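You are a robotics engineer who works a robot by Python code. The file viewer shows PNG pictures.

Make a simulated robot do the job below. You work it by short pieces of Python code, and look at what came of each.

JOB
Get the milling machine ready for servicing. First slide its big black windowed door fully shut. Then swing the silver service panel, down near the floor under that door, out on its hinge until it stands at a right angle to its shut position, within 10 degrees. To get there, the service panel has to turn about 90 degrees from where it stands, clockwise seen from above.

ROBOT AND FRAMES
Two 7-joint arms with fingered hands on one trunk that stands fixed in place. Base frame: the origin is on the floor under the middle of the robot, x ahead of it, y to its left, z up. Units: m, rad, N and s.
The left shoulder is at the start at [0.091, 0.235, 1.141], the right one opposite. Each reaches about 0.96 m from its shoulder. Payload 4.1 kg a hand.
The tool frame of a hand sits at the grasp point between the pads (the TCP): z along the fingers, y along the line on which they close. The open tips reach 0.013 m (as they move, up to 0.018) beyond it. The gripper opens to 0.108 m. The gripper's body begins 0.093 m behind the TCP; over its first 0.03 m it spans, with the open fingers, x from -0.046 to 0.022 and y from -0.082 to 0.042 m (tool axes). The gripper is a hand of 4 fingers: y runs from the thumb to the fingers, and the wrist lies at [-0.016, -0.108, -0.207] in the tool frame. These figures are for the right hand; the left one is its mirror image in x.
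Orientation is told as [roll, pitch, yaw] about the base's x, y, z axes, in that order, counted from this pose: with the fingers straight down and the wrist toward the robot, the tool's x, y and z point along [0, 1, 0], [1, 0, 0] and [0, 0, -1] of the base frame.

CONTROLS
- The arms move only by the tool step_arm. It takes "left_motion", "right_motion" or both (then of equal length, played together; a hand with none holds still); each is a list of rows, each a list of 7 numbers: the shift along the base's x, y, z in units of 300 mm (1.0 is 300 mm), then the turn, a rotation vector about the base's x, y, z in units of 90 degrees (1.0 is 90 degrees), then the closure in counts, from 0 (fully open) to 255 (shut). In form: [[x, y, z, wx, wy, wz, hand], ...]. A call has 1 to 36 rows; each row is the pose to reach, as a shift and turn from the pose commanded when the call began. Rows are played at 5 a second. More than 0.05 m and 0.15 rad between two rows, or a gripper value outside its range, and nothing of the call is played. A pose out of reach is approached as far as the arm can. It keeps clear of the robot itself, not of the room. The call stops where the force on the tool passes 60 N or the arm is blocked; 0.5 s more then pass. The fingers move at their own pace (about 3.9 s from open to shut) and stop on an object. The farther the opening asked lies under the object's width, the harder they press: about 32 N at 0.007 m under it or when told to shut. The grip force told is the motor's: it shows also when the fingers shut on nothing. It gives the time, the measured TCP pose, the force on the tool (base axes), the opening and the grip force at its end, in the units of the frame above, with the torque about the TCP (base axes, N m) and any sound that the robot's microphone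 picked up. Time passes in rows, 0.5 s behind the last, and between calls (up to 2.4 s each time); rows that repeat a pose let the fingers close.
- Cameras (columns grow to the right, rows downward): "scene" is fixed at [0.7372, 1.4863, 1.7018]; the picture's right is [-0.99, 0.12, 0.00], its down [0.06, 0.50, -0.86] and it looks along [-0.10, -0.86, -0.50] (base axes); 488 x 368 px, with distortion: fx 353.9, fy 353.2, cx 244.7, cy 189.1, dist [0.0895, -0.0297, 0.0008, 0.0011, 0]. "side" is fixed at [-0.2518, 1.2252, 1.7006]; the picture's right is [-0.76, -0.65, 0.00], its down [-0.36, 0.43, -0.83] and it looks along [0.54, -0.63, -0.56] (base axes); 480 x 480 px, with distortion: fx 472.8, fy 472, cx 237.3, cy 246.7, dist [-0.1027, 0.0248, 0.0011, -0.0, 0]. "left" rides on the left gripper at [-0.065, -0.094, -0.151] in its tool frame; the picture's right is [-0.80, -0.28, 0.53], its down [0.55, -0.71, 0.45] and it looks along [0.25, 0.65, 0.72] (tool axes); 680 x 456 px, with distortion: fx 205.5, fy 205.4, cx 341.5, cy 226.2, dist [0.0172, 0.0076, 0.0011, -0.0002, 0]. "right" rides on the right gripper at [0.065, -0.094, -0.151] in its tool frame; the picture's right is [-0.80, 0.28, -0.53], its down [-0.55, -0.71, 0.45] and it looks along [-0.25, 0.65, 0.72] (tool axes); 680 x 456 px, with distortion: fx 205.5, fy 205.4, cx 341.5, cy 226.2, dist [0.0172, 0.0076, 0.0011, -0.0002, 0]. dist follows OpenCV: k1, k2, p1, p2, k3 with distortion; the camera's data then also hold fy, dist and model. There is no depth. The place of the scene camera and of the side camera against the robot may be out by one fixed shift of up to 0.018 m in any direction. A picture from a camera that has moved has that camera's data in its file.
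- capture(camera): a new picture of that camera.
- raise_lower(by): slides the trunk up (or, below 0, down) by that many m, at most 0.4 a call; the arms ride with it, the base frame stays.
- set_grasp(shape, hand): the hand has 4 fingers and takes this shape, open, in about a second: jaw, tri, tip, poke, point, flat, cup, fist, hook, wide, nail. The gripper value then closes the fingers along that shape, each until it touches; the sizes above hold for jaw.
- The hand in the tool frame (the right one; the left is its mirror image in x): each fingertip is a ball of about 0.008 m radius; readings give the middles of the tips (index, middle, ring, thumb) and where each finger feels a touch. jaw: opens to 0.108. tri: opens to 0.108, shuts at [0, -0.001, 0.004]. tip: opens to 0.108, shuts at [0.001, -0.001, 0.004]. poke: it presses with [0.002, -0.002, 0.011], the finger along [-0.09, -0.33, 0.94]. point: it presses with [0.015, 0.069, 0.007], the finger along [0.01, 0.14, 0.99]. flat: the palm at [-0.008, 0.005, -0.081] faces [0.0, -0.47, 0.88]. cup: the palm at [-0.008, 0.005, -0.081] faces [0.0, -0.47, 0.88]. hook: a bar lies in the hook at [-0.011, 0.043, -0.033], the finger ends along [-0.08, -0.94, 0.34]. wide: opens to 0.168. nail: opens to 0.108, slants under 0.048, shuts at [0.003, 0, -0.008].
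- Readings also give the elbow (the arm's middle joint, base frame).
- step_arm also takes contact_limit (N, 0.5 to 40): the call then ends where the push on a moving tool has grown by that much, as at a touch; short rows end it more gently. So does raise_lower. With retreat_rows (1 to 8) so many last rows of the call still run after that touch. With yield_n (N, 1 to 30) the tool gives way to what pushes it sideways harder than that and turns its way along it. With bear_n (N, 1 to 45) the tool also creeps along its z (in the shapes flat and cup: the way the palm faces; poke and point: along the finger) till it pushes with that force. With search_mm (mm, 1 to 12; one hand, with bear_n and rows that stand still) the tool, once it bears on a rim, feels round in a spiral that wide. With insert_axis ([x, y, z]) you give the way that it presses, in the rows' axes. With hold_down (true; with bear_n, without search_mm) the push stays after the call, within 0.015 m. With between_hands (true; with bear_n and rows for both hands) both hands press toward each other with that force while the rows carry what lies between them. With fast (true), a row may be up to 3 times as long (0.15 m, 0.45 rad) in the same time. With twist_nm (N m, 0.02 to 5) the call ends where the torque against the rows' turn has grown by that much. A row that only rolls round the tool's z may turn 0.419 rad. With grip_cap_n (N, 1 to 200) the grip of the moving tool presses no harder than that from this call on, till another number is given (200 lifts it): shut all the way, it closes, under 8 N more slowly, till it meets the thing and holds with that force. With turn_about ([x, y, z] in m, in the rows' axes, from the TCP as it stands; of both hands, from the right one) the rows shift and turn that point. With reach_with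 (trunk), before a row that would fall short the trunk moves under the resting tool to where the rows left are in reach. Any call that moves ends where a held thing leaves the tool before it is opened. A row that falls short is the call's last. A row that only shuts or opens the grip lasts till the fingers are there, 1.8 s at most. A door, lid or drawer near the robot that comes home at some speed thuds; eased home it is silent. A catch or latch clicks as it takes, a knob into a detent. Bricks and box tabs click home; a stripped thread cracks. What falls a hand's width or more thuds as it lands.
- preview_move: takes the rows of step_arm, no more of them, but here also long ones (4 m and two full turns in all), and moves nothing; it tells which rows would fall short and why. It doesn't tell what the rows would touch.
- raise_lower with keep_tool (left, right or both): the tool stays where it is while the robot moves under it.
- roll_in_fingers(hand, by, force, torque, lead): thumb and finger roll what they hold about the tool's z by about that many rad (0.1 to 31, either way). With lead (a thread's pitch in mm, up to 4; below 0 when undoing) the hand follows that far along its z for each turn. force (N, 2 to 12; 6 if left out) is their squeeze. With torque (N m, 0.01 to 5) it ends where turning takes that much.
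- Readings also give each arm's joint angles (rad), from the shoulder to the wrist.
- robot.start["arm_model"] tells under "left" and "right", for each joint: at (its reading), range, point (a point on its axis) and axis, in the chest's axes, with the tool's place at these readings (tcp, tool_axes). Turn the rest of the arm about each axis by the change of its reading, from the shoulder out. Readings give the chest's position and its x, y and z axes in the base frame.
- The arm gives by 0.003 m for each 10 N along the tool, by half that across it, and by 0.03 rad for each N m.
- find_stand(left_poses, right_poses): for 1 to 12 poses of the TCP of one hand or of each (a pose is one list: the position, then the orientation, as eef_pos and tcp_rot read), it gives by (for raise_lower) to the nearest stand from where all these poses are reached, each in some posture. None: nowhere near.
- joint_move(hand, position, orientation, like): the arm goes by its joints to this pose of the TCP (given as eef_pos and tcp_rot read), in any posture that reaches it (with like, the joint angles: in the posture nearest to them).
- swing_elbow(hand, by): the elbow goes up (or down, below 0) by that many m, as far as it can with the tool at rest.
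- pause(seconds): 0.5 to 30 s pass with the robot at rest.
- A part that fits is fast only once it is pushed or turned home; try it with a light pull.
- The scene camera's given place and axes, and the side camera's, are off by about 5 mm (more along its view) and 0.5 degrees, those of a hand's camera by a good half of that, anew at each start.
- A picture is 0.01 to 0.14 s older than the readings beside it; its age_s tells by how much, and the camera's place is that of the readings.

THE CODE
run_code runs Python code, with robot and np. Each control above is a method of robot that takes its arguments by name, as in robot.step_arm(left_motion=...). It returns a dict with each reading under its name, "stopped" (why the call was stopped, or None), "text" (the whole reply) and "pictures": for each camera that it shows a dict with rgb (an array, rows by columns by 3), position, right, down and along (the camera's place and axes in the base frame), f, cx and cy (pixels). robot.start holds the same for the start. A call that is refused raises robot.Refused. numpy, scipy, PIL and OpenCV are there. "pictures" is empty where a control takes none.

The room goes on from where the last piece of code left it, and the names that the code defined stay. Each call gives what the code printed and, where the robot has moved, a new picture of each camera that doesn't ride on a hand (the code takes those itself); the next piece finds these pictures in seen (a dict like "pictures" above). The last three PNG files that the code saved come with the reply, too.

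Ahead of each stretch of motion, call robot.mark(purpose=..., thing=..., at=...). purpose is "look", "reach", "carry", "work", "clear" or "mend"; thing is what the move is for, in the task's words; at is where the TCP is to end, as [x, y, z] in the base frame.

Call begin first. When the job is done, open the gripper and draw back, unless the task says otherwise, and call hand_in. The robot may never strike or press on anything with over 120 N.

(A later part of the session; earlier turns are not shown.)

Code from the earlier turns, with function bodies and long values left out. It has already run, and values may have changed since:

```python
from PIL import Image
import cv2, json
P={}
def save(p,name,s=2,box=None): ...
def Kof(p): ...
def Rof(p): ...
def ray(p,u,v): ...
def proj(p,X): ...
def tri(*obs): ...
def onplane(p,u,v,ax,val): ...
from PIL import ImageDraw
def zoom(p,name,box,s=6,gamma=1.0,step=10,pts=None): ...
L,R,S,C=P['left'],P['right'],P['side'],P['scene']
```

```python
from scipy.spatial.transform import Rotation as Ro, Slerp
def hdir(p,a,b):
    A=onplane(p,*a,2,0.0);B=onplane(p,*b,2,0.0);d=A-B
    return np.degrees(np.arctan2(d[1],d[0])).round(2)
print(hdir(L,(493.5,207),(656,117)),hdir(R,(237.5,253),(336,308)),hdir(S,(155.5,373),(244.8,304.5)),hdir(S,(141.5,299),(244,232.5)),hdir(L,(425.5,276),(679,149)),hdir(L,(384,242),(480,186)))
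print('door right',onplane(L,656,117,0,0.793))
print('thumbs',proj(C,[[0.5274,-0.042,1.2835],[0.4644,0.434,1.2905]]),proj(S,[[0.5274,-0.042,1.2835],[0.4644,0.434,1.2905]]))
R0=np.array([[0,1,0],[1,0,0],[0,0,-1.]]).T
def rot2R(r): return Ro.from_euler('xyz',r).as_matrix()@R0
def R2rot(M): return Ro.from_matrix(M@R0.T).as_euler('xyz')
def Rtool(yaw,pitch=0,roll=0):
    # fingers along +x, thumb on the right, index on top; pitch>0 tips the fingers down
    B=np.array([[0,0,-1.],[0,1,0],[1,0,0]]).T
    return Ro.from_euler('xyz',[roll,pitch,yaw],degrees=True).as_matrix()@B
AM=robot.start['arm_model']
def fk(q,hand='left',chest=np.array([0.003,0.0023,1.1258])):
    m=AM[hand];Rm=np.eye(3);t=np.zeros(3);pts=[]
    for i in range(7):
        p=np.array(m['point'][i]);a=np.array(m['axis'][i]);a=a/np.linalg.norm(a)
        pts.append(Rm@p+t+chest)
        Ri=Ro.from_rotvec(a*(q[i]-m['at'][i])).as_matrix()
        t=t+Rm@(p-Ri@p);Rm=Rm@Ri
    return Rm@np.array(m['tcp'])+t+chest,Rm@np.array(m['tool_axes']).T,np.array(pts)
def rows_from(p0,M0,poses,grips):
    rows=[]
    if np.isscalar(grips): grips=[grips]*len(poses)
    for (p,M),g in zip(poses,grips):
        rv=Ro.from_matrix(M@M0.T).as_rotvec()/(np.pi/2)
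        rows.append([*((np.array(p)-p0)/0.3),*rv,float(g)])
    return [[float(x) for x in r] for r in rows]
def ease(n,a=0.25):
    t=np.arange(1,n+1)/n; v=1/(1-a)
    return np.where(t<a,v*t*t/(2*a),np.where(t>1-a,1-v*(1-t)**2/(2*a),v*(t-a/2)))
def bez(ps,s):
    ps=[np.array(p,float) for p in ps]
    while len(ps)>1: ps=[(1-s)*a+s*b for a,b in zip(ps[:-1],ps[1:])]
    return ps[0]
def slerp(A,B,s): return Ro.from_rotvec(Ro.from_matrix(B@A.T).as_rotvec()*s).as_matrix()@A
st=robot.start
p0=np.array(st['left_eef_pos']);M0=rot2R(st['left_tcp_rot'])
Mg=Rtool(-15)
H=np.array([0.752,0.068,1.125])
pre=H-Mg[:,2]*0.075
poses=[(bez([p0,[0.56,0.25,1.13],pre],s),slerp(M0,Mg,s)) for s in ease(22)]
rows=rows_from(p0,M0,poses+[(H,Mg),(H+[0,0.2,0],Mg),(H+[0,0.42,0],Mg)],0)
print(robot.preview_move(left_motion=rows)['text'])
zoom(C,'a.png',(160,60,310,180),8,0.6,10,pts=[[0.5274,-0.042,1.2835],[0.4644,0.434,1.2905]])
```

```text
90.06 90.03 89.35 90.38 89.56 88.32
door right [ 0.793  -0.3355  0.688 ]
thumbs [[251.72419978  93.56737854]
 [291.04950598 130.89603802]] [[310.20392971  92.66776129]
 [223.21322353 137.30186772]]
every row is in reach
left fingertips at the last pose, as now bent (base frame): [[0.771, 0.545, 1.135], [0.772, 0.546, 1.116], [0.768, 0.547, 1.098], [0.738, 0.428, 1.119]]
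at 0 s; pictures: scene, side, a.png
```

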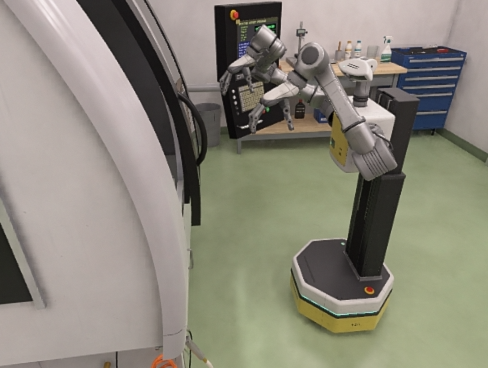

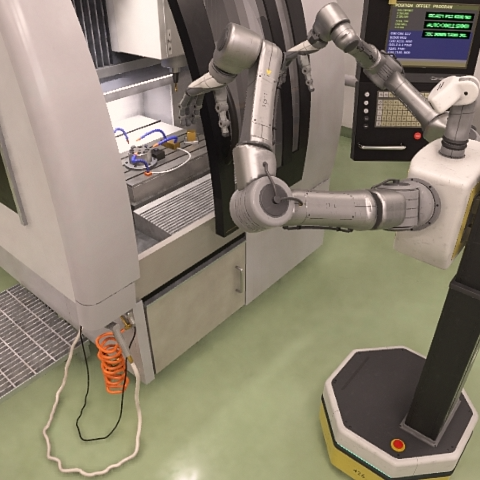

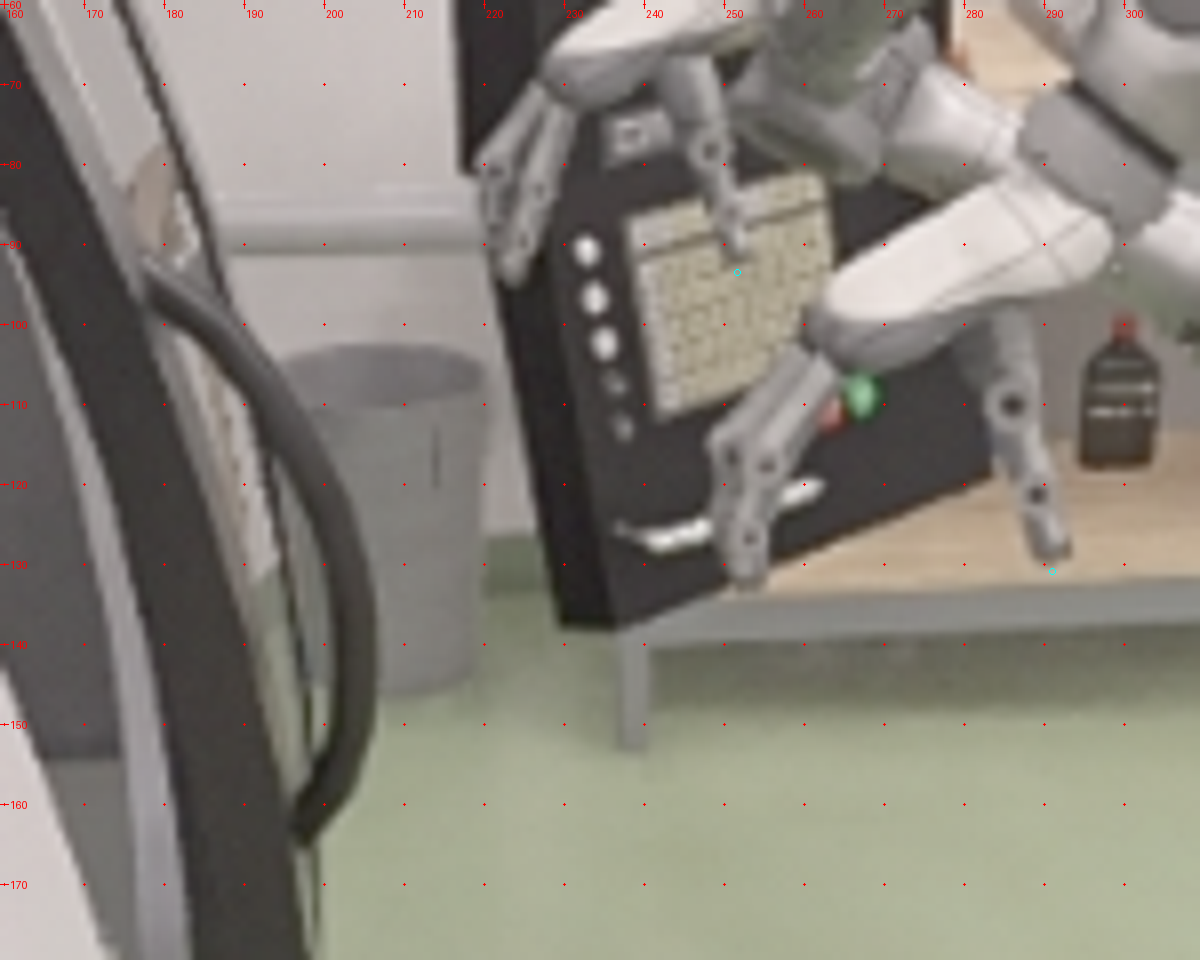

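```python
from scipy.optimize import least_squares
def ik(p,M,q0,hand='left',chest=np.array([0.003,0.0023,1.1258]),w=0.01):
    rg=np.array(AM[hand]['range'])
    def f(q):
        a,B,_=fk(q,hand,chest); return np.r_[a-p,0.3*Ro.from_matrix(B@M.T).as_rotvec(),w*(q-q0)]
    s=least_squares(f,np.clip(q0,rg[:,0]+1e-3,rg[:,1]-1e-3),bounds=(rg[:,0],rg[:,1])); return s.x,np.linalg.norm(s.fun[:6])
HP=np.array([[0,0.06,0],[0,-0.06,0],[0,0.05,-0.07],[0,-0.02,-0.11],[0.016,-0.108,-0.207],[-0.065,-0.094,-0.151]])
rp=np.array(st['right_eef_pos'])+(HP*[-1,1,1])@rot2R(st['right_tcp_rot']).T
Mg=Rtool(-10);H=np.array([0.748,0.070,1.12]);pre=H-Mg[:,2]*0.07
n=20
poses=[(bez([p0,[0.56,0.33,1.15],[0.58,0.10,1.12],pre],s),slerp(M0,Mg,s2)) for s,s2 in zip(ease(n),np.r_[ease(19,0.2),1])]
q=np.array(st['left_joint angles'])
for p,M in poses:
    q,e=ik(p,M,q);lp=p+HP@M.T
    print(p.round(3),q.round(2),round(e,4),fk(q)[2][3].round(2),np.linalg.norm(lp[:,None]-rp[None],axis=2).min().round(3))
rows=rows_from(p0,M0,poses,np.linspace(0,70,n))
d=np.diff(np.array([[0]*7]+rows),axis=0);print(np.linalg.norm(d[:,:3],axis=1).max()*.3,np.linalg.norm(d[:,3:6],axis=1).max()*np.pi/2)
print(robot.preview_move(left_motion=rows)['text'])
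```

```text
[0.526 0.425 1.29 ] [ 1.27  1.5  -0.29  1.9   1.6  -1.87  0.73] 0.0 [0.24 0.58 1.23] 0.337
[0.528 0.419 1.282] [ 1.22  1.52 -0.26  1.95  1.6  -1.82  0.79] 0.0001 [0.23 0.58 1.23] 0.333
[0.531 0.408 1.268] [ 1.12  1.54 -0.21  2.02  1.58 -1.73  0.89] 0.0002 [0.22 0.59 1.22] 0.327
[0.536 0.392 1.251] [ 0.99  1.56 -0.13  2.11  1.53 -1.62  1.04] 0.0003 [0.2  0.6  1.21] 0.318
[0.542 0.369 1.23 ] [ 0.86  1.55 -0.07  2.23  1.43 -1.54  1.22] 0.0003 [0.2  0.6  1.19] 0.304
[0.548 0.342 1.21 ] [ 0.79  1.5  -0.06  2.34  1.29 -1.51  1.43] 0.0002 [0.21 0.6  1.17] 0.288
[0.555 0.313 1.193] [ 0.77  1.42 -0.12  2.44  1.11 -1.52  1.63] 0.0002 [0.22 0.6  1.14] 0.273
[0.562 0.284 1.177] [ 0.79  1.33 -0.22  2.51  0.91 -1.58  1.81] 0.0003 [0.25 0.58 1.11] 0.259
[0.57  0.254 1.164] [ 0.82  0.74 -0.11  2.51  0.51 -2.01  1.56] 0.0063 [0.36 0.45 0.98] 0.247
[0.578 0.225 1.153] [ 0.8   0.57 -0.22  2.51  0.21 -2.01  1.57] 0.0067 [0.37 0.4  0.94] 0.237
[0.587 0.197 1.144] [ 0.78  0.51 -0.36  2.51 -0.01 -1.98  1.68] 0.0002 [0.37 0.38 0.92] 0.214
[0.597 0.17  1.136] [ 0.77  0.44 -0.48  2.45 -0.22 -1.93  1.79] 0.0002 [0.37 0.35 0.9 ] 0.19
[0.609 0.146 1.13 ] [ 0.76  0.38 -0.58  2.37 -0.4  -1.88  1.91] 0.0002 [0.37 0.33 0.89] 0.168
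[0.621 0.125 1.126] [ 0.76  0.32 -0.65  2.27 -0.55 -1.83  2.04] 0.0001 [0.37 0.3  0.88] 0.149
[0.636 0.107 1.123] [ 0.76  0.26 -0.69  2.16 -0.67 -1.79  2.18] 0.0001 [0.37 0.28 0.87] 0.134
[0.65  0.095 1.121] [ 0.77  0.21 -0.71  2.05 -0.76 -1.76  2.32] 0.0001 [0.37 0.26 0.87] 0.124
[0.662 0.088 1.12 ] [ 0.78  0.18 -0.71  1.96 -0.82 -1.74  2.42] 0.0001 [0.37 0.25 0.87] 0.118
[0.671 0.084 1.12 ] [ 0.79  0.17 -0.71  1.91 -0.85 -1.73  2.49] 0.0001 [0.37 0.24 0.87] 0.115
[0.677 0.083 1.12 ] [ 0.79  0.16 -0.71  1.88 -0.85 -1.72  2.51] 0.0 [0.37 0.24 0.88] 0.114
[0.679 0.082 1.12 ] [ 0.8   0.16 -0.71  1.87 -0.85 -1.72  2.52] 0.0 [0.37 0.24 0.88] 0.114
0.03457715135787689 0.1313641551075789
left hand would fall short: row 9, 10, 11, 12, 13, 14 (row 9: joint 4, 6 at its end (1 is at the shoulder); short by 0.022 m and 0.087 rad; another posture of the arm reaches the last pose; with reach_with the robot looks for a place from which the rows are in reach)
left fingertips at the last pose, as now bent (base frame): [[0.693, 0.141, 1.13], [0.694, 0.142, 1.111], [0.69, 0.143, 1.093], [0.67, 0.021, 1.114]]
at 0 s; pictures: scene, side
```

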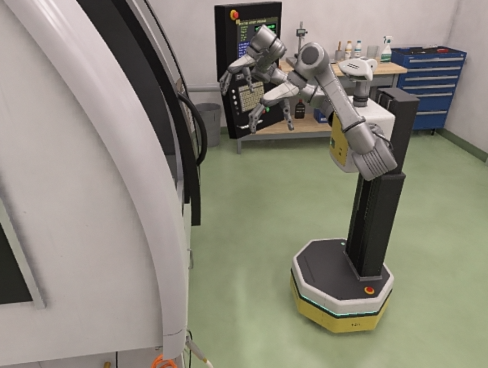

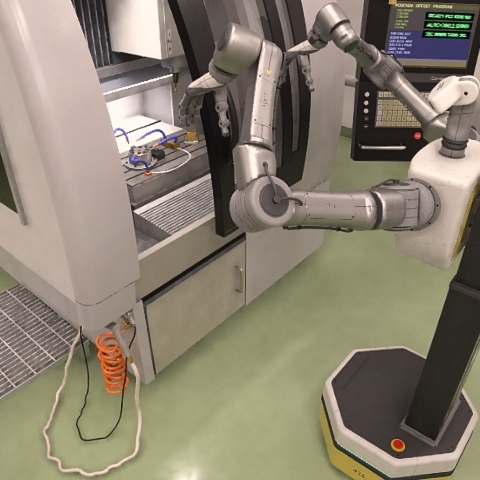

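```python
Mg=Rtool(-15);H=np.array([0.748,0.070,1.12]);pre=H-Mg[:,2]*0.065
n=20
poses=[(bez([p0,[0.63,0.34,1.21],[0.64,0.12,1.12],pre],s),slerp(M0,Mg,s2)) for s,s2 in zip(ease(n),ease(n,0.2))]
q=np.array(st['left_joint angles'])
ext=[(H,Mg)]+[(H+[0,y,0],Mg) for y in np.arange(0.05,0.46,0.05)]
for p,M in poses+ext:
    q,e=ik(p,M,q);lp=p+HP@M.T
    print(p.round(3),q.round(2),round(e,4),fk(q)[2][3].round(2),np.linalg.norm(lp[:,None]-rp[None],axis=2).min().round(3), (p-0.06*M[:,1]).round(3))
rows=rows_from(p0,M0,poses,np.linspace(0,70,n))
print(robot.preview_move(left_motion=rows+rows_from(p0,M0,ext,70))['text'])
```

```text
[0.527 0.426 1.291] [ 1.28  1.5  -0.29  1.9   1.6  -1.88  0.73] 0.0 [0.24 0.58 1.23] 0.337 [0.467 0.425 1.291]
[0.533 0.42  1.286] [ 1.25  1.5  -0.28  1.92  1.59 -1.84  0.77] 0.0001 [0.24 0.58 1.23] 0.333 [0.474 0.418 1.284]
[0.543 0.41  1.278] [ 1.2   1.5  -0.26  1.95  1.56 -1.77  0.85] 0.0001 [0.24 0.58 1.22] 0.326 [0.483 0.406 1.274]
[0.556 0.395 1.266] [ 1.12  1.5  -0.23  2.01  1.51 -1.69  0.97] 0.0001 [0.23 0.58 1.21] 0.316 [0.497 0.387 1.259]
[0.57  0.374 1.251] [ 1.05  1.47 -0.2   2.09  1.43 -1.61  1.12] 0.0002 [0.24 0.59 1.19] 0.301 [0.513 0.361 1.242]
[0.585 0.349 1.235] [ 0.99  1.43 -0.21  2.17  1.31 -1.55  1.29] 0.0002 [0.24 0.59 1.17] 0.283 [0.529 0.331 1.223]
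[0.597 0.322 1.219] [ 0.95  1.37 -0.23  2.24  1.17 -1.52  1.46] 0.0002 [0.26 0.58 1.15] 0.265 [0.543 0.3   1.205]
[0.609 0.293 1.204] [ 0.92  1.29 -0.28  2.31  1.   -1.53  1.63] 0.0002 [0.28 0.57 1.13] 0.249 [0.557 0.267 1.188]
[0.619 0.265 1.189] [ 0.91  1.2  -0.35  2.36  0.81 -1.56  1.79] 0.0002 [0.3  0.56 1.1 ] 0.235 [0.57  0.234 1.173]
[0.628 0.237 1.175] [ 0.91  1.1  -0.43  2.39  0.61 -1.61  1.93] 0.0002 [0.32 0.53 1.07] 0.224 [0.582 0.202 1.159]
[0.636 0.209 1.163] [ 0.91  0.99 -0.53  2.4   0.41 -1.66  2.05] 0.0002 [0.34 0.51 1.05] 0.216 [0.593 0.17  1.147]
[0.643 0.183 1.152] [ 0.91  0.89 -0.63  2.38  0.21 -1.71  2.15] 0.0002 [0.36 0.48 1.02] 0.191 [0.605 0.14  1.136]
[0.651 0.158 1.142] [ 0.92  0.79 -0.72  2.34  0.03 -1.74  2.25] 0.0002 [0.38 0.45 1.  ] 0.17 [0.616 0.112 1.128]
[0.658 0.137 1.133] [ 0.92  0.69 -0.79  2.28 -0.13 -1.77  2.35] 0.0001 [0.39 0.42 0.98] 0.152 [0.627 0.087 1.121]
[0.665 0.118 1.127] [ 0.92  0.61 -0.85  2.21 -0.28 -1.79  2.45] 0.0001 [0.39 0.39 0.96] 0.138 [0.638 0.065 1.117]
[0.672 0.103 1.123] [ 0.92  0.54 -0.88  2.13 -0.4  -1.8   2.55] 0.0001 [0.4  0.36 0.95] 0.13 [0.649 0.049 1.116]
[0.677 0.095 1.121] [ 0.92  0.48 -0.91  2.06 -0.48 -1.81  2.64] 0.0001 [0.4  0.34 0.94] 0.126 [0.658 0.038 1.117]
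[0.682 0.09  1.12 ] [ 0.92  0.45 -0.91  2.01 -0.54 -1.82  2.7 ] 0.0001 [0.4  0.33 0.94] 0.124 [0.664 0.032 1.118]
[0.684 0.088 1.12 ] [ 0.92  0.42 -0.92  1.97 -0.57 -1.82  2.74] 0.0 [0.4  0.32 0.94] 0.124 [0.668 0.03  1.12 ]
[0.685 0.087 1.12 ] [ 0.92  0.42 -0.92  1.96 -0.58 -1.82  2.75] 0.0 [0.4  0.32 0.94] 0.123 [0.67  0.029 1.12 ]
[0.748 0.07  1.12 ] [ 0.99  0.38 -0.91  1.74 -0.53 -1.69  2.83] 0.0001 [0.42 0.3  0.95] 0.124 [0.732 0.012 1.12 ]
[0.748 0.12  1.12 ] [ 0.94  0.48 -0.86  1.82 -0.5  -1.64  2.82] 0.0001 [0.41 0.34 0.95] 0.152 [0.732 0.062 1.12 ]
[0.748 0.17  1.12 ] [ 0.88  0.58 -0.81  1.88 -0.47 -1.59  2.81] 0.0001 [0.39 0.39 0.95] 0.19 [0.732 0.112 1.12 ]
[0.748 0.22  1.12 ] [ 0.82  0.68 -0.75  1.93 -0.42 -1.52  2.82] 0.0001 [0.37 0.42 0.95] 0.232 [0.732 0.162 1.12 ]
[0.748 0.27  1.12 ] [ 0.76  0.78 -0.69  1.95 -0.38 -1.43  2.83] 0.0001 [0.34 0.46 0.96] 0.277 [0.732 0.212 1.12 ]
[0.748 0.32  1.12 ] [ 0.69  0.88 -0.63  1.95 -0.33 -1.33  2.86] 0.0001 [0.31 0.49 0.96] 0.323 [0.732 0.262 1.12 ]
[0.748 0.37  1.12 ] [ 0.63  0.97 -0.56  1.94 -0.29 -1.23  2.88] 0.0001 [0.29 0.52 0.97] 0.371 [0.732 0.312 1.12 ]
[0.748 0.42  1.12 ] [ 0.56  1.05 -0.5   1.9  -0.25 -1.11  2.91] 0.0001 [0.26 0.55 0.98] 0.418 [0.732 0.362 1.12 ]
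[0.748 0.47  1.12 ] [ 0.5   1.11 -0.44  1.84 -0.22 -0.98  2.94] 0.0001 [0.24 0.56 0.99] 0.467 [0.732 0.412 1.12 ]
[0.748 0.52  1.12 ] [ 0.45  1.17 -0.38  1.76 -0.2  -0.85  2.96] 0.0001 [0.22 0.58 1.  ] 0.512 [0.732 0.462 1.12 ]
every row is in reach
left fingertips at the last pose, as now bent (base frame): [[0.767, 0.577, 1.13], [0.768, 0.578, 1.111], [0.764, 0.579, 1.093], [0.734, 0.46, 1.114]]
at 0 s; pictures: scene, side
```

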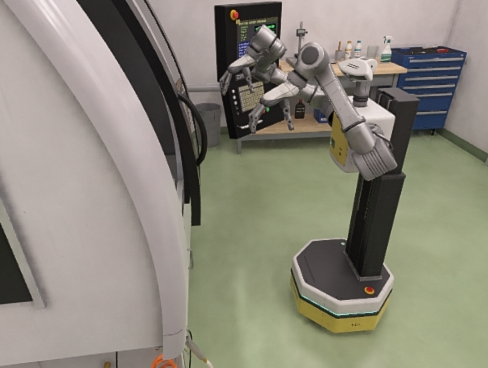

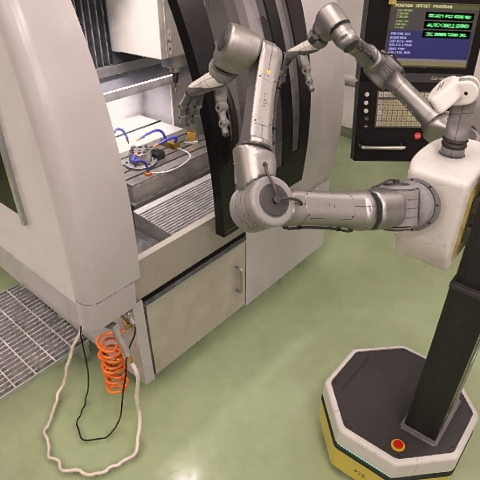

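```python
robot.mark(purpose="reach",thing="handle of the big black windowed door",at=[float(x) for x in H])
r=robot.step_arm(left_motion=rows)
print(r['text'])
cmd=(pre.copy(),Mg.copy())
L2=robot.capture(camera='left')['pictures']['left'];R2=robot.capture(camera='right')['pictures']['right']
pts=[H+[0,0,z] for z in (-0.04,-0.02,0,0.02,0.04)]
zoom(L2,'a.png',(0,0,680,456),2,0.6,40,pts=pts);zoom(R2,'b.png',(110,30,410,330),4,0.6,20,pts=pts)
```

```text
time_s: 5.1
left_eef_pos: [0.6837, 0.0853, 1.1213]
left_tcp_rot: [-1.571, -0.004, 1.308]
left_wrist_force: [0.0, -0.6, -0.8]
left_moment: [-0.01, 0.0, 0.01]
left_width: 0.0777
left_gripper_force: 0.1
left_shape: jaw
left_fingertips: [[-0.0081, 0.0462, 0.0046], [0.0095, 0.0468, 0.0044], [0.027, 0.0472, -0.0005], [0.0043, -0.0469, 0.0034]]
left_joint angles: [0.855, 0.326, -0.812, 1.963, -0.679, -1.759, 2.621]
left_elbow: [0.3902, 0.2909, 0.9039]
right_eef_pos: [0.5898, -0.0354, 1.2858]
right_tcp_rot: [-0.001, 0.003, -0.001]
right_wrist_force: [0.6, -0.7, 0.0]
right_moment: [0.01, 0.04, -0.02]
right_width: 0.108
right_gripper_force: 0.1
right_shape: jaw
right_fingertips: [[0.0081, 0.0613, 0.0042], [-0.0097, 0.0625, 0.0045], [-0.0281, 0.0623, 0.0002], [-0.0072, -0.0614, 0.0019]]
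right_joint angles: [1.854, 0.756, -0.838, 1.813, 1.419, -1.95, 1.381]
right_elbow: [0.4253, -0.3377, 1.3124]
left joints allow a turn about the tool's z of: [4.014, -1.222]
trunk travel left (down, up): [-0.632, 0.308]
chest position: [0.0048, -0.0009, 1.1252]
chest axes: [[1.0, 0.0, -0.0044], [0.0, 1.0, 0.0001], [0.0044, -0.0001, 1.0]]
at 5 s; pictures: scene, side, a.png, b.png
```

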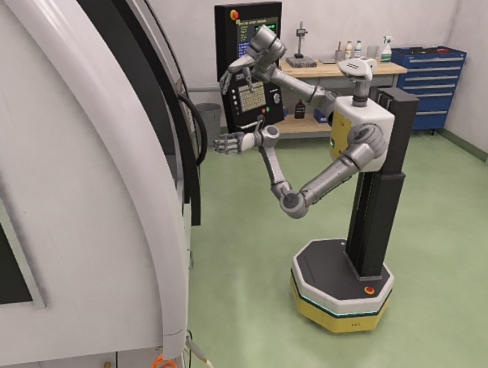

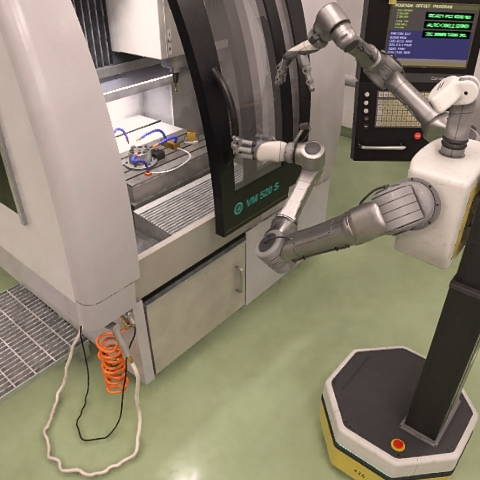

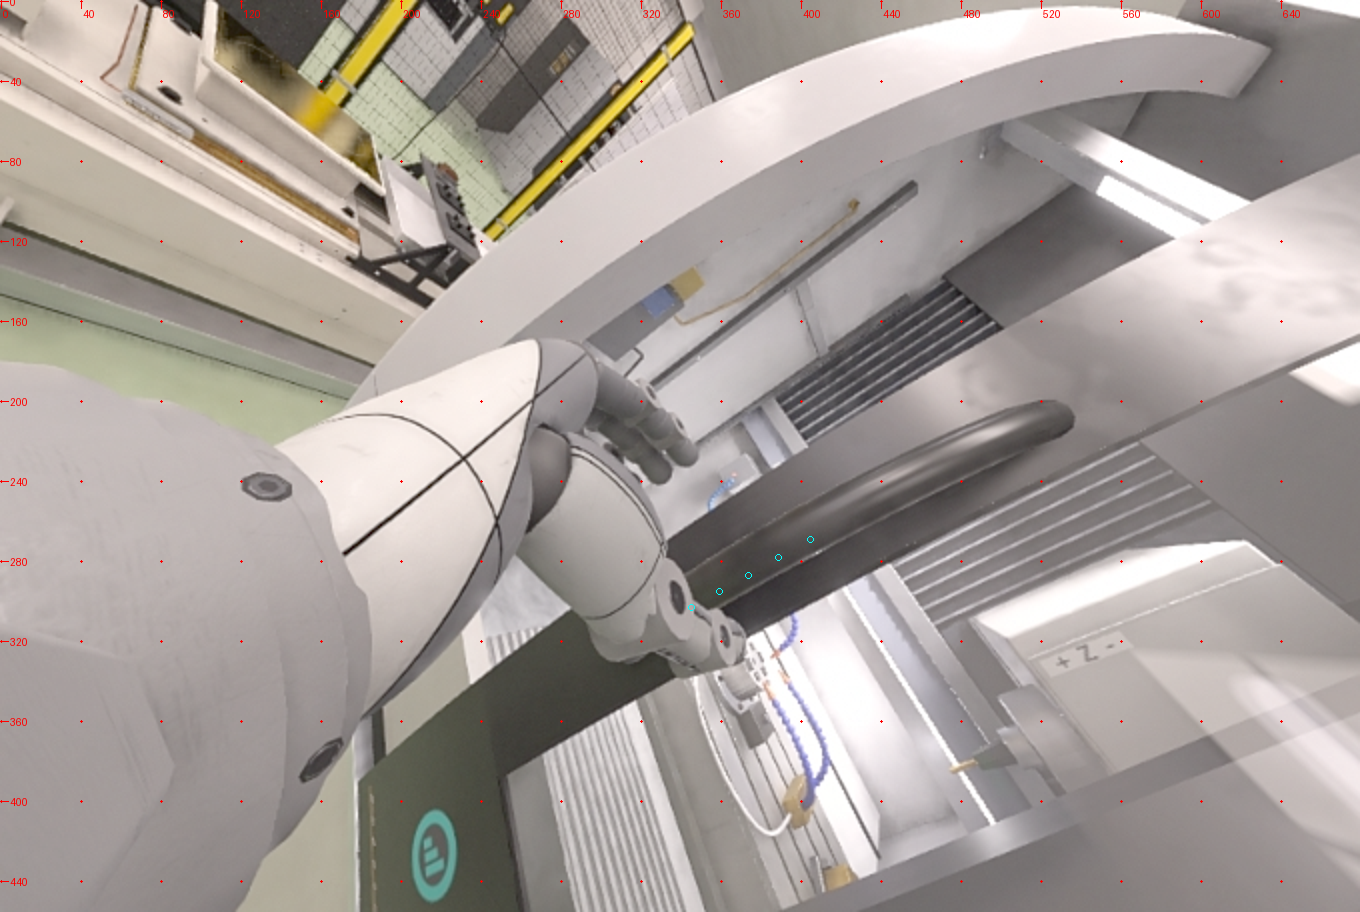

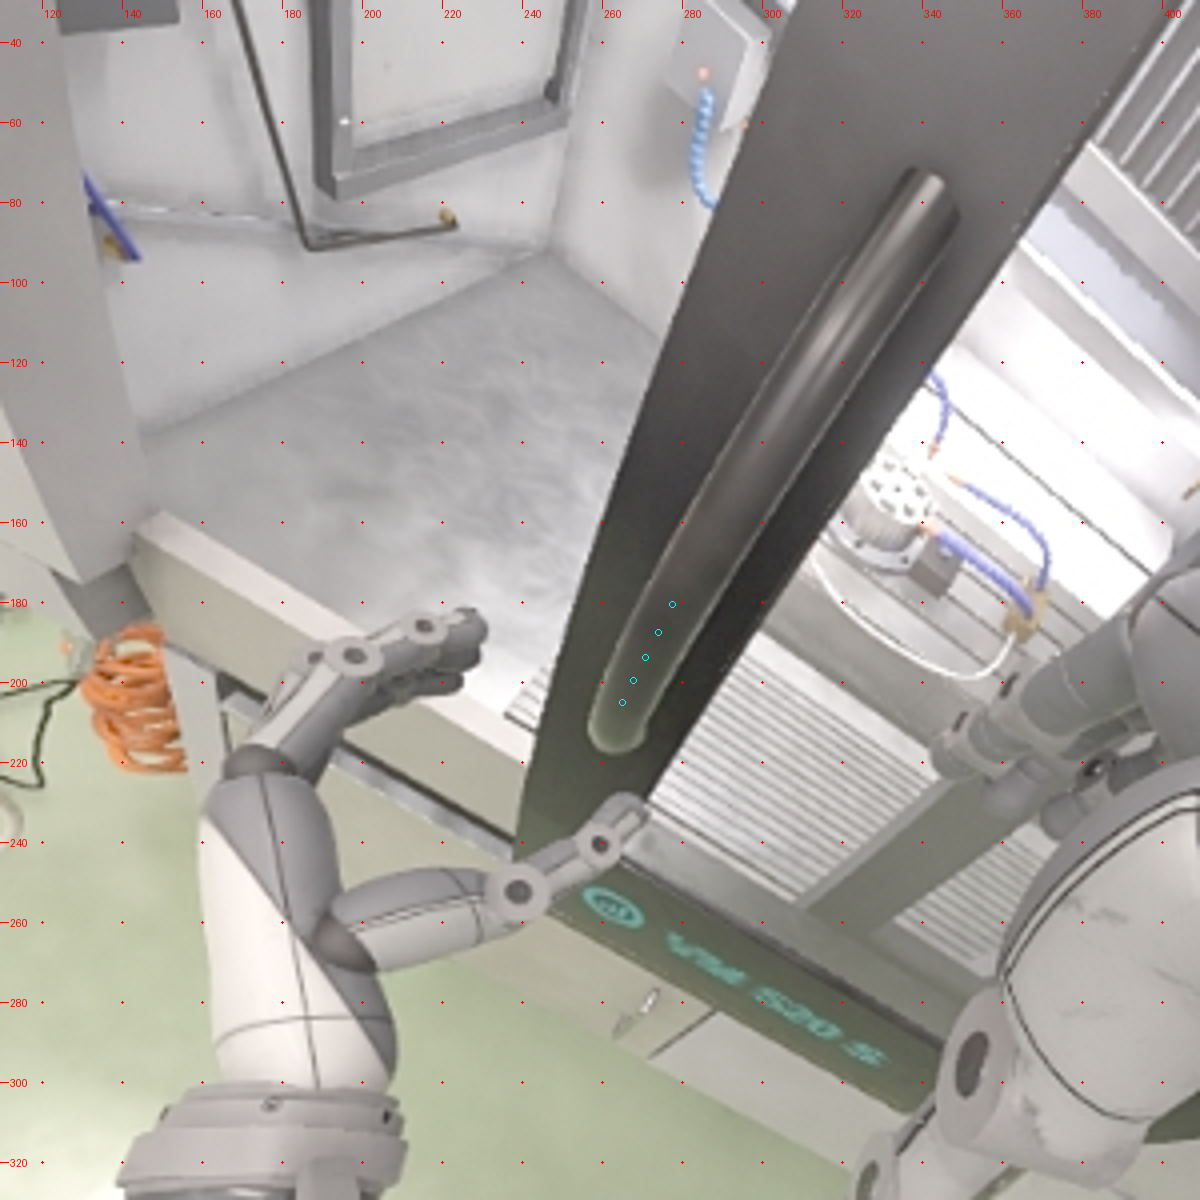

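```python
G=np.array([0.752,0.073,1.12])
poses=[(pre+(G-pre)*s,Mg) for s in ease(7)]+[(G,Mg)]*2
r=robot.step_arm(left_motion=rows_from(*cmd,poses,[70,70,70,70,80,100,120,255,255]))
cmd=(G.copy(),Mg.copy())
def show(r,h='left'):
    print('stopped:',r['stopped']); print('\n'.join(l for l in r['text'].split('\n') if not l.startswith('right' if h=='left' else 'left')))
show(r)
L3=robot.capture(camera='left')['pictures']['left'];R3=robot.capture(camera='right')['pictures']['right']
zoom(L3,'a.png',(200,100,500,400),3,0.6,40);zoom(R3,'b.png',(160,80,380,300),4,0.6,20)
```

```text
stopped: None
time_s: 9.5
left_eef_pos: [0.7522, 0.0718, 1.1209]
left_tcp_rot: [-1.57, -0.002, 1.308]
left_wrist_force: [5.3, 0.1, 0.3]
left_mean force: [4.56, -0.59, 0.15]
left_moment: [-0.08, 0.1, 0.01]
left_width: 0.0125
left_gripper_force: 31.9
left_shape: jaw
left_fingertips: [[-0.0104, 0.0114, 0.0047], [0.0098, 0.0121, 0.0039], [0.0279, 0.0159, -0.0002], [0.0015, -0.0177, 0.0031]]
left_touch: [[-0.0113, 0.0085, 0.0013], [0.0093, 0.0089, 0.0014], [0.0273, 0.0105, -0.0007], [0.0012, -0.0141, -0.0017]]
left_joint angles: [0.876, 0.22, -0.686, 1.719, -0.705, -1.553, 2.615]
left_elbow: [0.3934, 0.2554, 0.9042]
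left joints allow a turn about the tool's z of: [5.585, -1.396]
trunk travel left (down, up): [-0.632, 0.308]
chest position: [0.0058, 0.0002, 1.1248]
chest axes: [[1.0, -0.0001, -0.0055], [0.0001, 1.0, 0.0004], [0.0055, -0.0004, 1.0]]
at 9 s; pictures: scene, side, a.png, b.png
```

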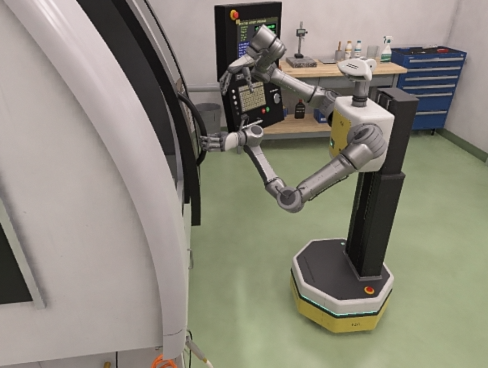

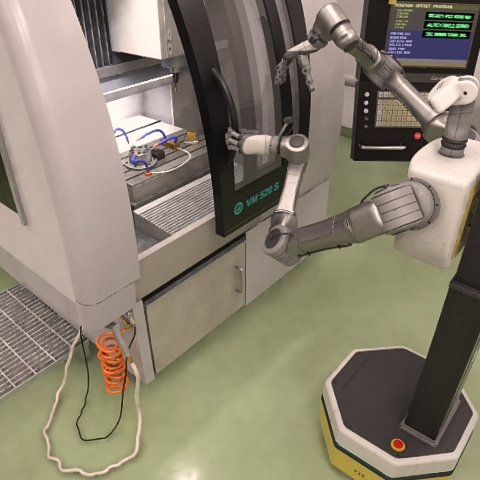

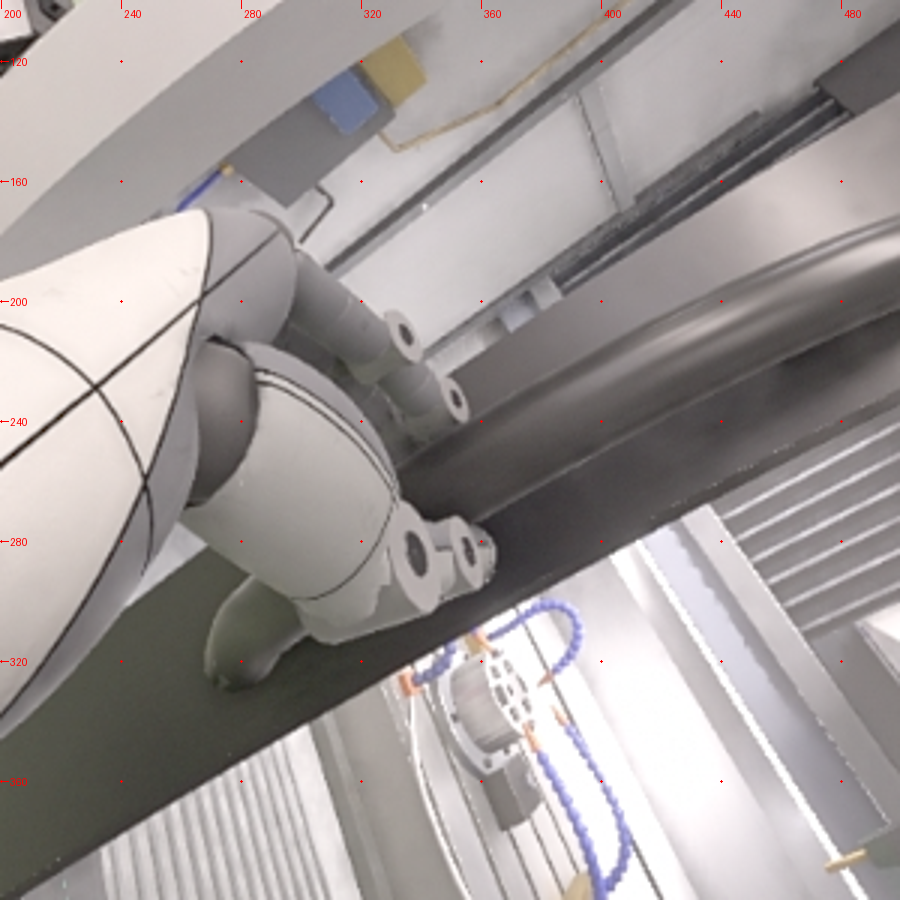

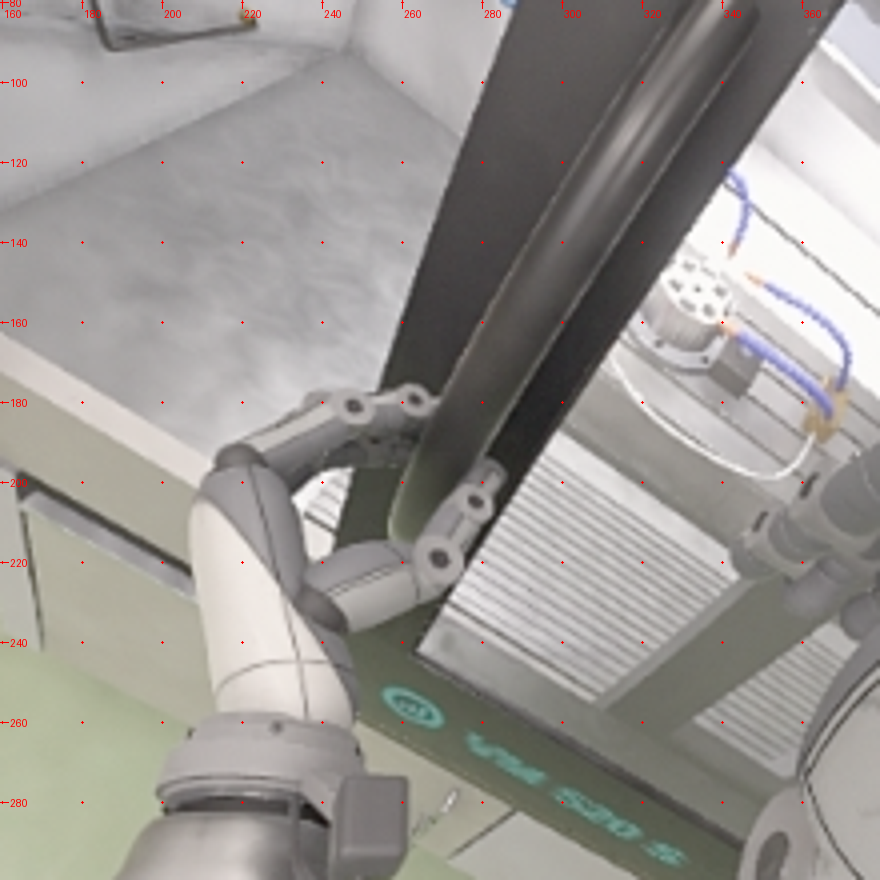

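```python
robot.mark(purpose="work",thing="big black windowed door",at=[0.752,0.45,1.12])
E=G+[0.001,0.31,0]
poses=[(G+(E-G)*s,Mg) for s in ease(26,0.25)]
r=robot.step_arm(left_motion=rows_from(*cmd,poses,255))
cmd=(E.copy(),Mg.copy())
show(r)
L4=robot.capture(camera='left')['pictures']['left'];R4=robot.capture(camera='right')['pictures']['right']
zoom(L4,'a.png',(0,0,680,456),2,0.6,40);zoom(R4,'b.png',(0,0,400,340),3,0.6,20)
```

```text
stopped: None
time_s: 15.2
left_eef_pos: [0.7555, 0.3774, 1.1208]
left_tcp_rot: [-1.569, -0.003, 1.307]
left_wrist_force: [3.8, -9.2, -0.1]
left_moment: [0.0, 0.05, 0.05]
left_width: 0.0119
left_gripper_force: 31.9
left_shape: jaw
left_fingertips: [[-0.0081, 0.0102, 0.0038], [0.0098, 0.0115, 0.0037], [0.0286, 0.0144, 0.0001], [0.0011, -0.0197, 0.0028]]
left_touch: [[-0.0092, 0.007, -0.0001], [0.0102, 0.0067, 0.0018], [0.0285, 0.0087, -0.0019], [0.001, -0.0169, -0.0031]]
left_joint angles: [0.557, 0.731, -0.295, 1.918, -0.325, -1.152, 2.569]
left_elbow: [0.2917, 0.4674, 0.9035]
left joints allow a turn about the tool's z of: [1.222, -1.745]
trunk travel left (down, up): [-0.632, 0.308]
chest position: [0.0054, -0.0004, 1.1245]
chest axes: [[1.0, -0.0001, -0.0047], [0.0001, 1.0, 0.0008], [0.0047, -0.0008, 1.0]]
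at 15 s; pictures: scene, side, a.png, b.png
```

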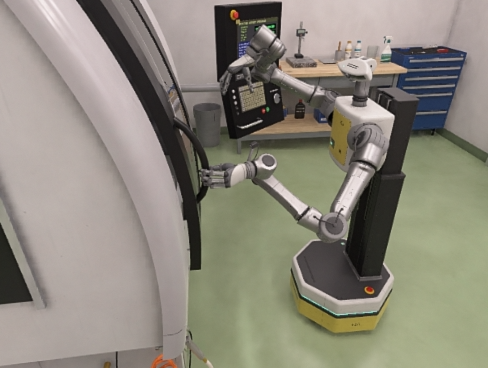

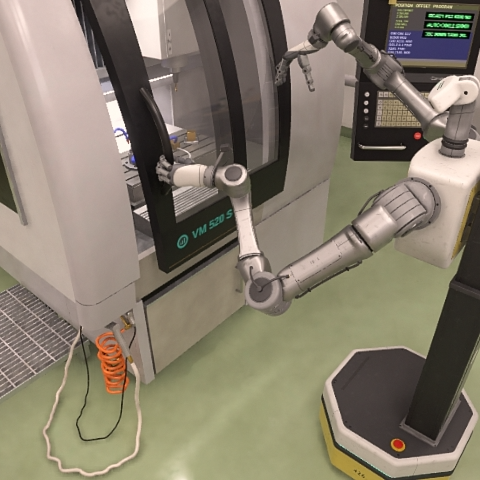

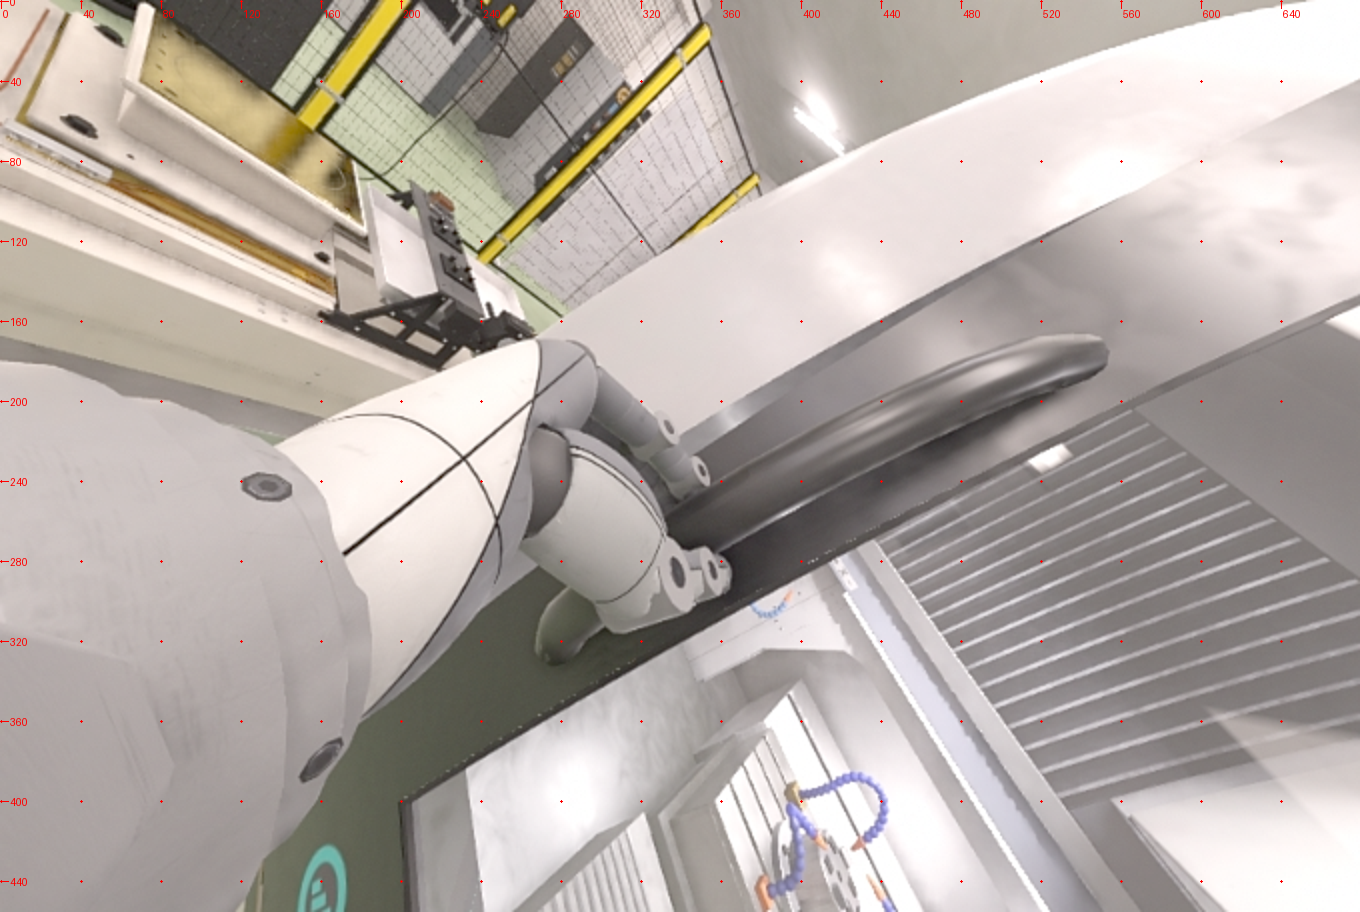

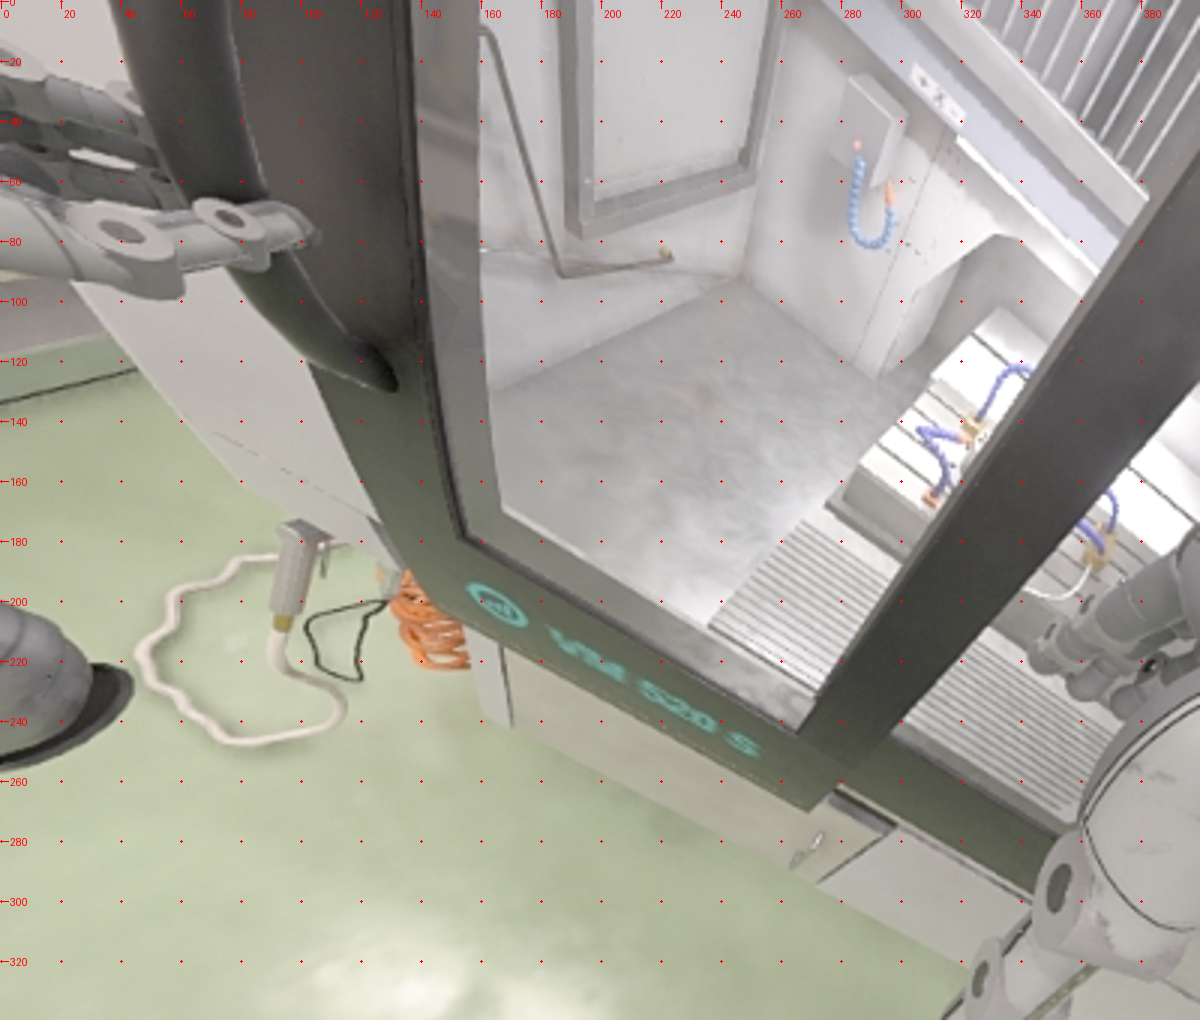

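```python
E2=E+[0.001,0.11,0]
poses=[(E+(E2-E)*s,Mg) for s in np.arange(1,23)/22]
r=robot.step_arm(left_motion=rows_from(*cmd,poses,255),contact_limit=14)
show(r)
L5=robot.capture(camera='left')['pictures']['left'];R5=robot.capture(camera='right')['pictures']['right'];S5=robot.capture(camera='side')['pictures']['side']
zoom(L5,'a.png',(0,0,680,456),2,0.6,40);zoom(R5,'b.png',(0,0,400,340),3,0.6,20);zoom(S5,'c.png',(40,0,340,330),4,0.6,20)
```

```text
stopped: stopped in row 22 (left hand): the force on the tool changed by as much as was asked; the commanded pose now lies on the row's line, as far along as the tool got
time_s: 20.1
left_eef_pos: [0.7559, 0.4743, 1.1209]
left_tcp_rot: [-1.567, 0.0, 1.303]
left_wrist_force: [2.7, -10.4, 0.7]
left_moment: [-0.14, 0.06, 0.01]
left_width: 0.0114
left_gripper_force: 32.2
left_shape: jaw
left_fingertips: [[-0.0093, 0.0089, 0.0038], [0.0082, 0.01, 0.0029], [0.0279, 0.0125, -0.0009], [0.001, -0.0207, 0.003]]
left_touch: [[-0.0095, 0.0064, -0.0003], [0.0087, 0.006, -0.0001], [0.0282, 0.0085, -0.0031], [0.0007, -0.018, -0.0039]]
left_joint angles: [0.468, 0.857, -0.164, 1.829, -0.192, -0.951, 2.564]
left_elbow: [0.2538, 0.51, 0.9225]
left joints allow a turn about the tool's z of: [0.698, -1.92]
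trunk travel left (down, up): [-0.633, 0.307]
chest position: [0.0054, 0.0001, 1.1245]
chest axes: [[1.0, 0.0005, -0.0047], [-0.0005, 1.0, 0.0005], [0.0047, -0.0005, 1.0]]
heard: click
stopped in row 22 (left hand): the force on the tool changed by as much as was asked; the commanded pose now lies on the row's line, as far along as the tool got
at 20 s; pictures: scene, side, a.png, b.png, c.png
```

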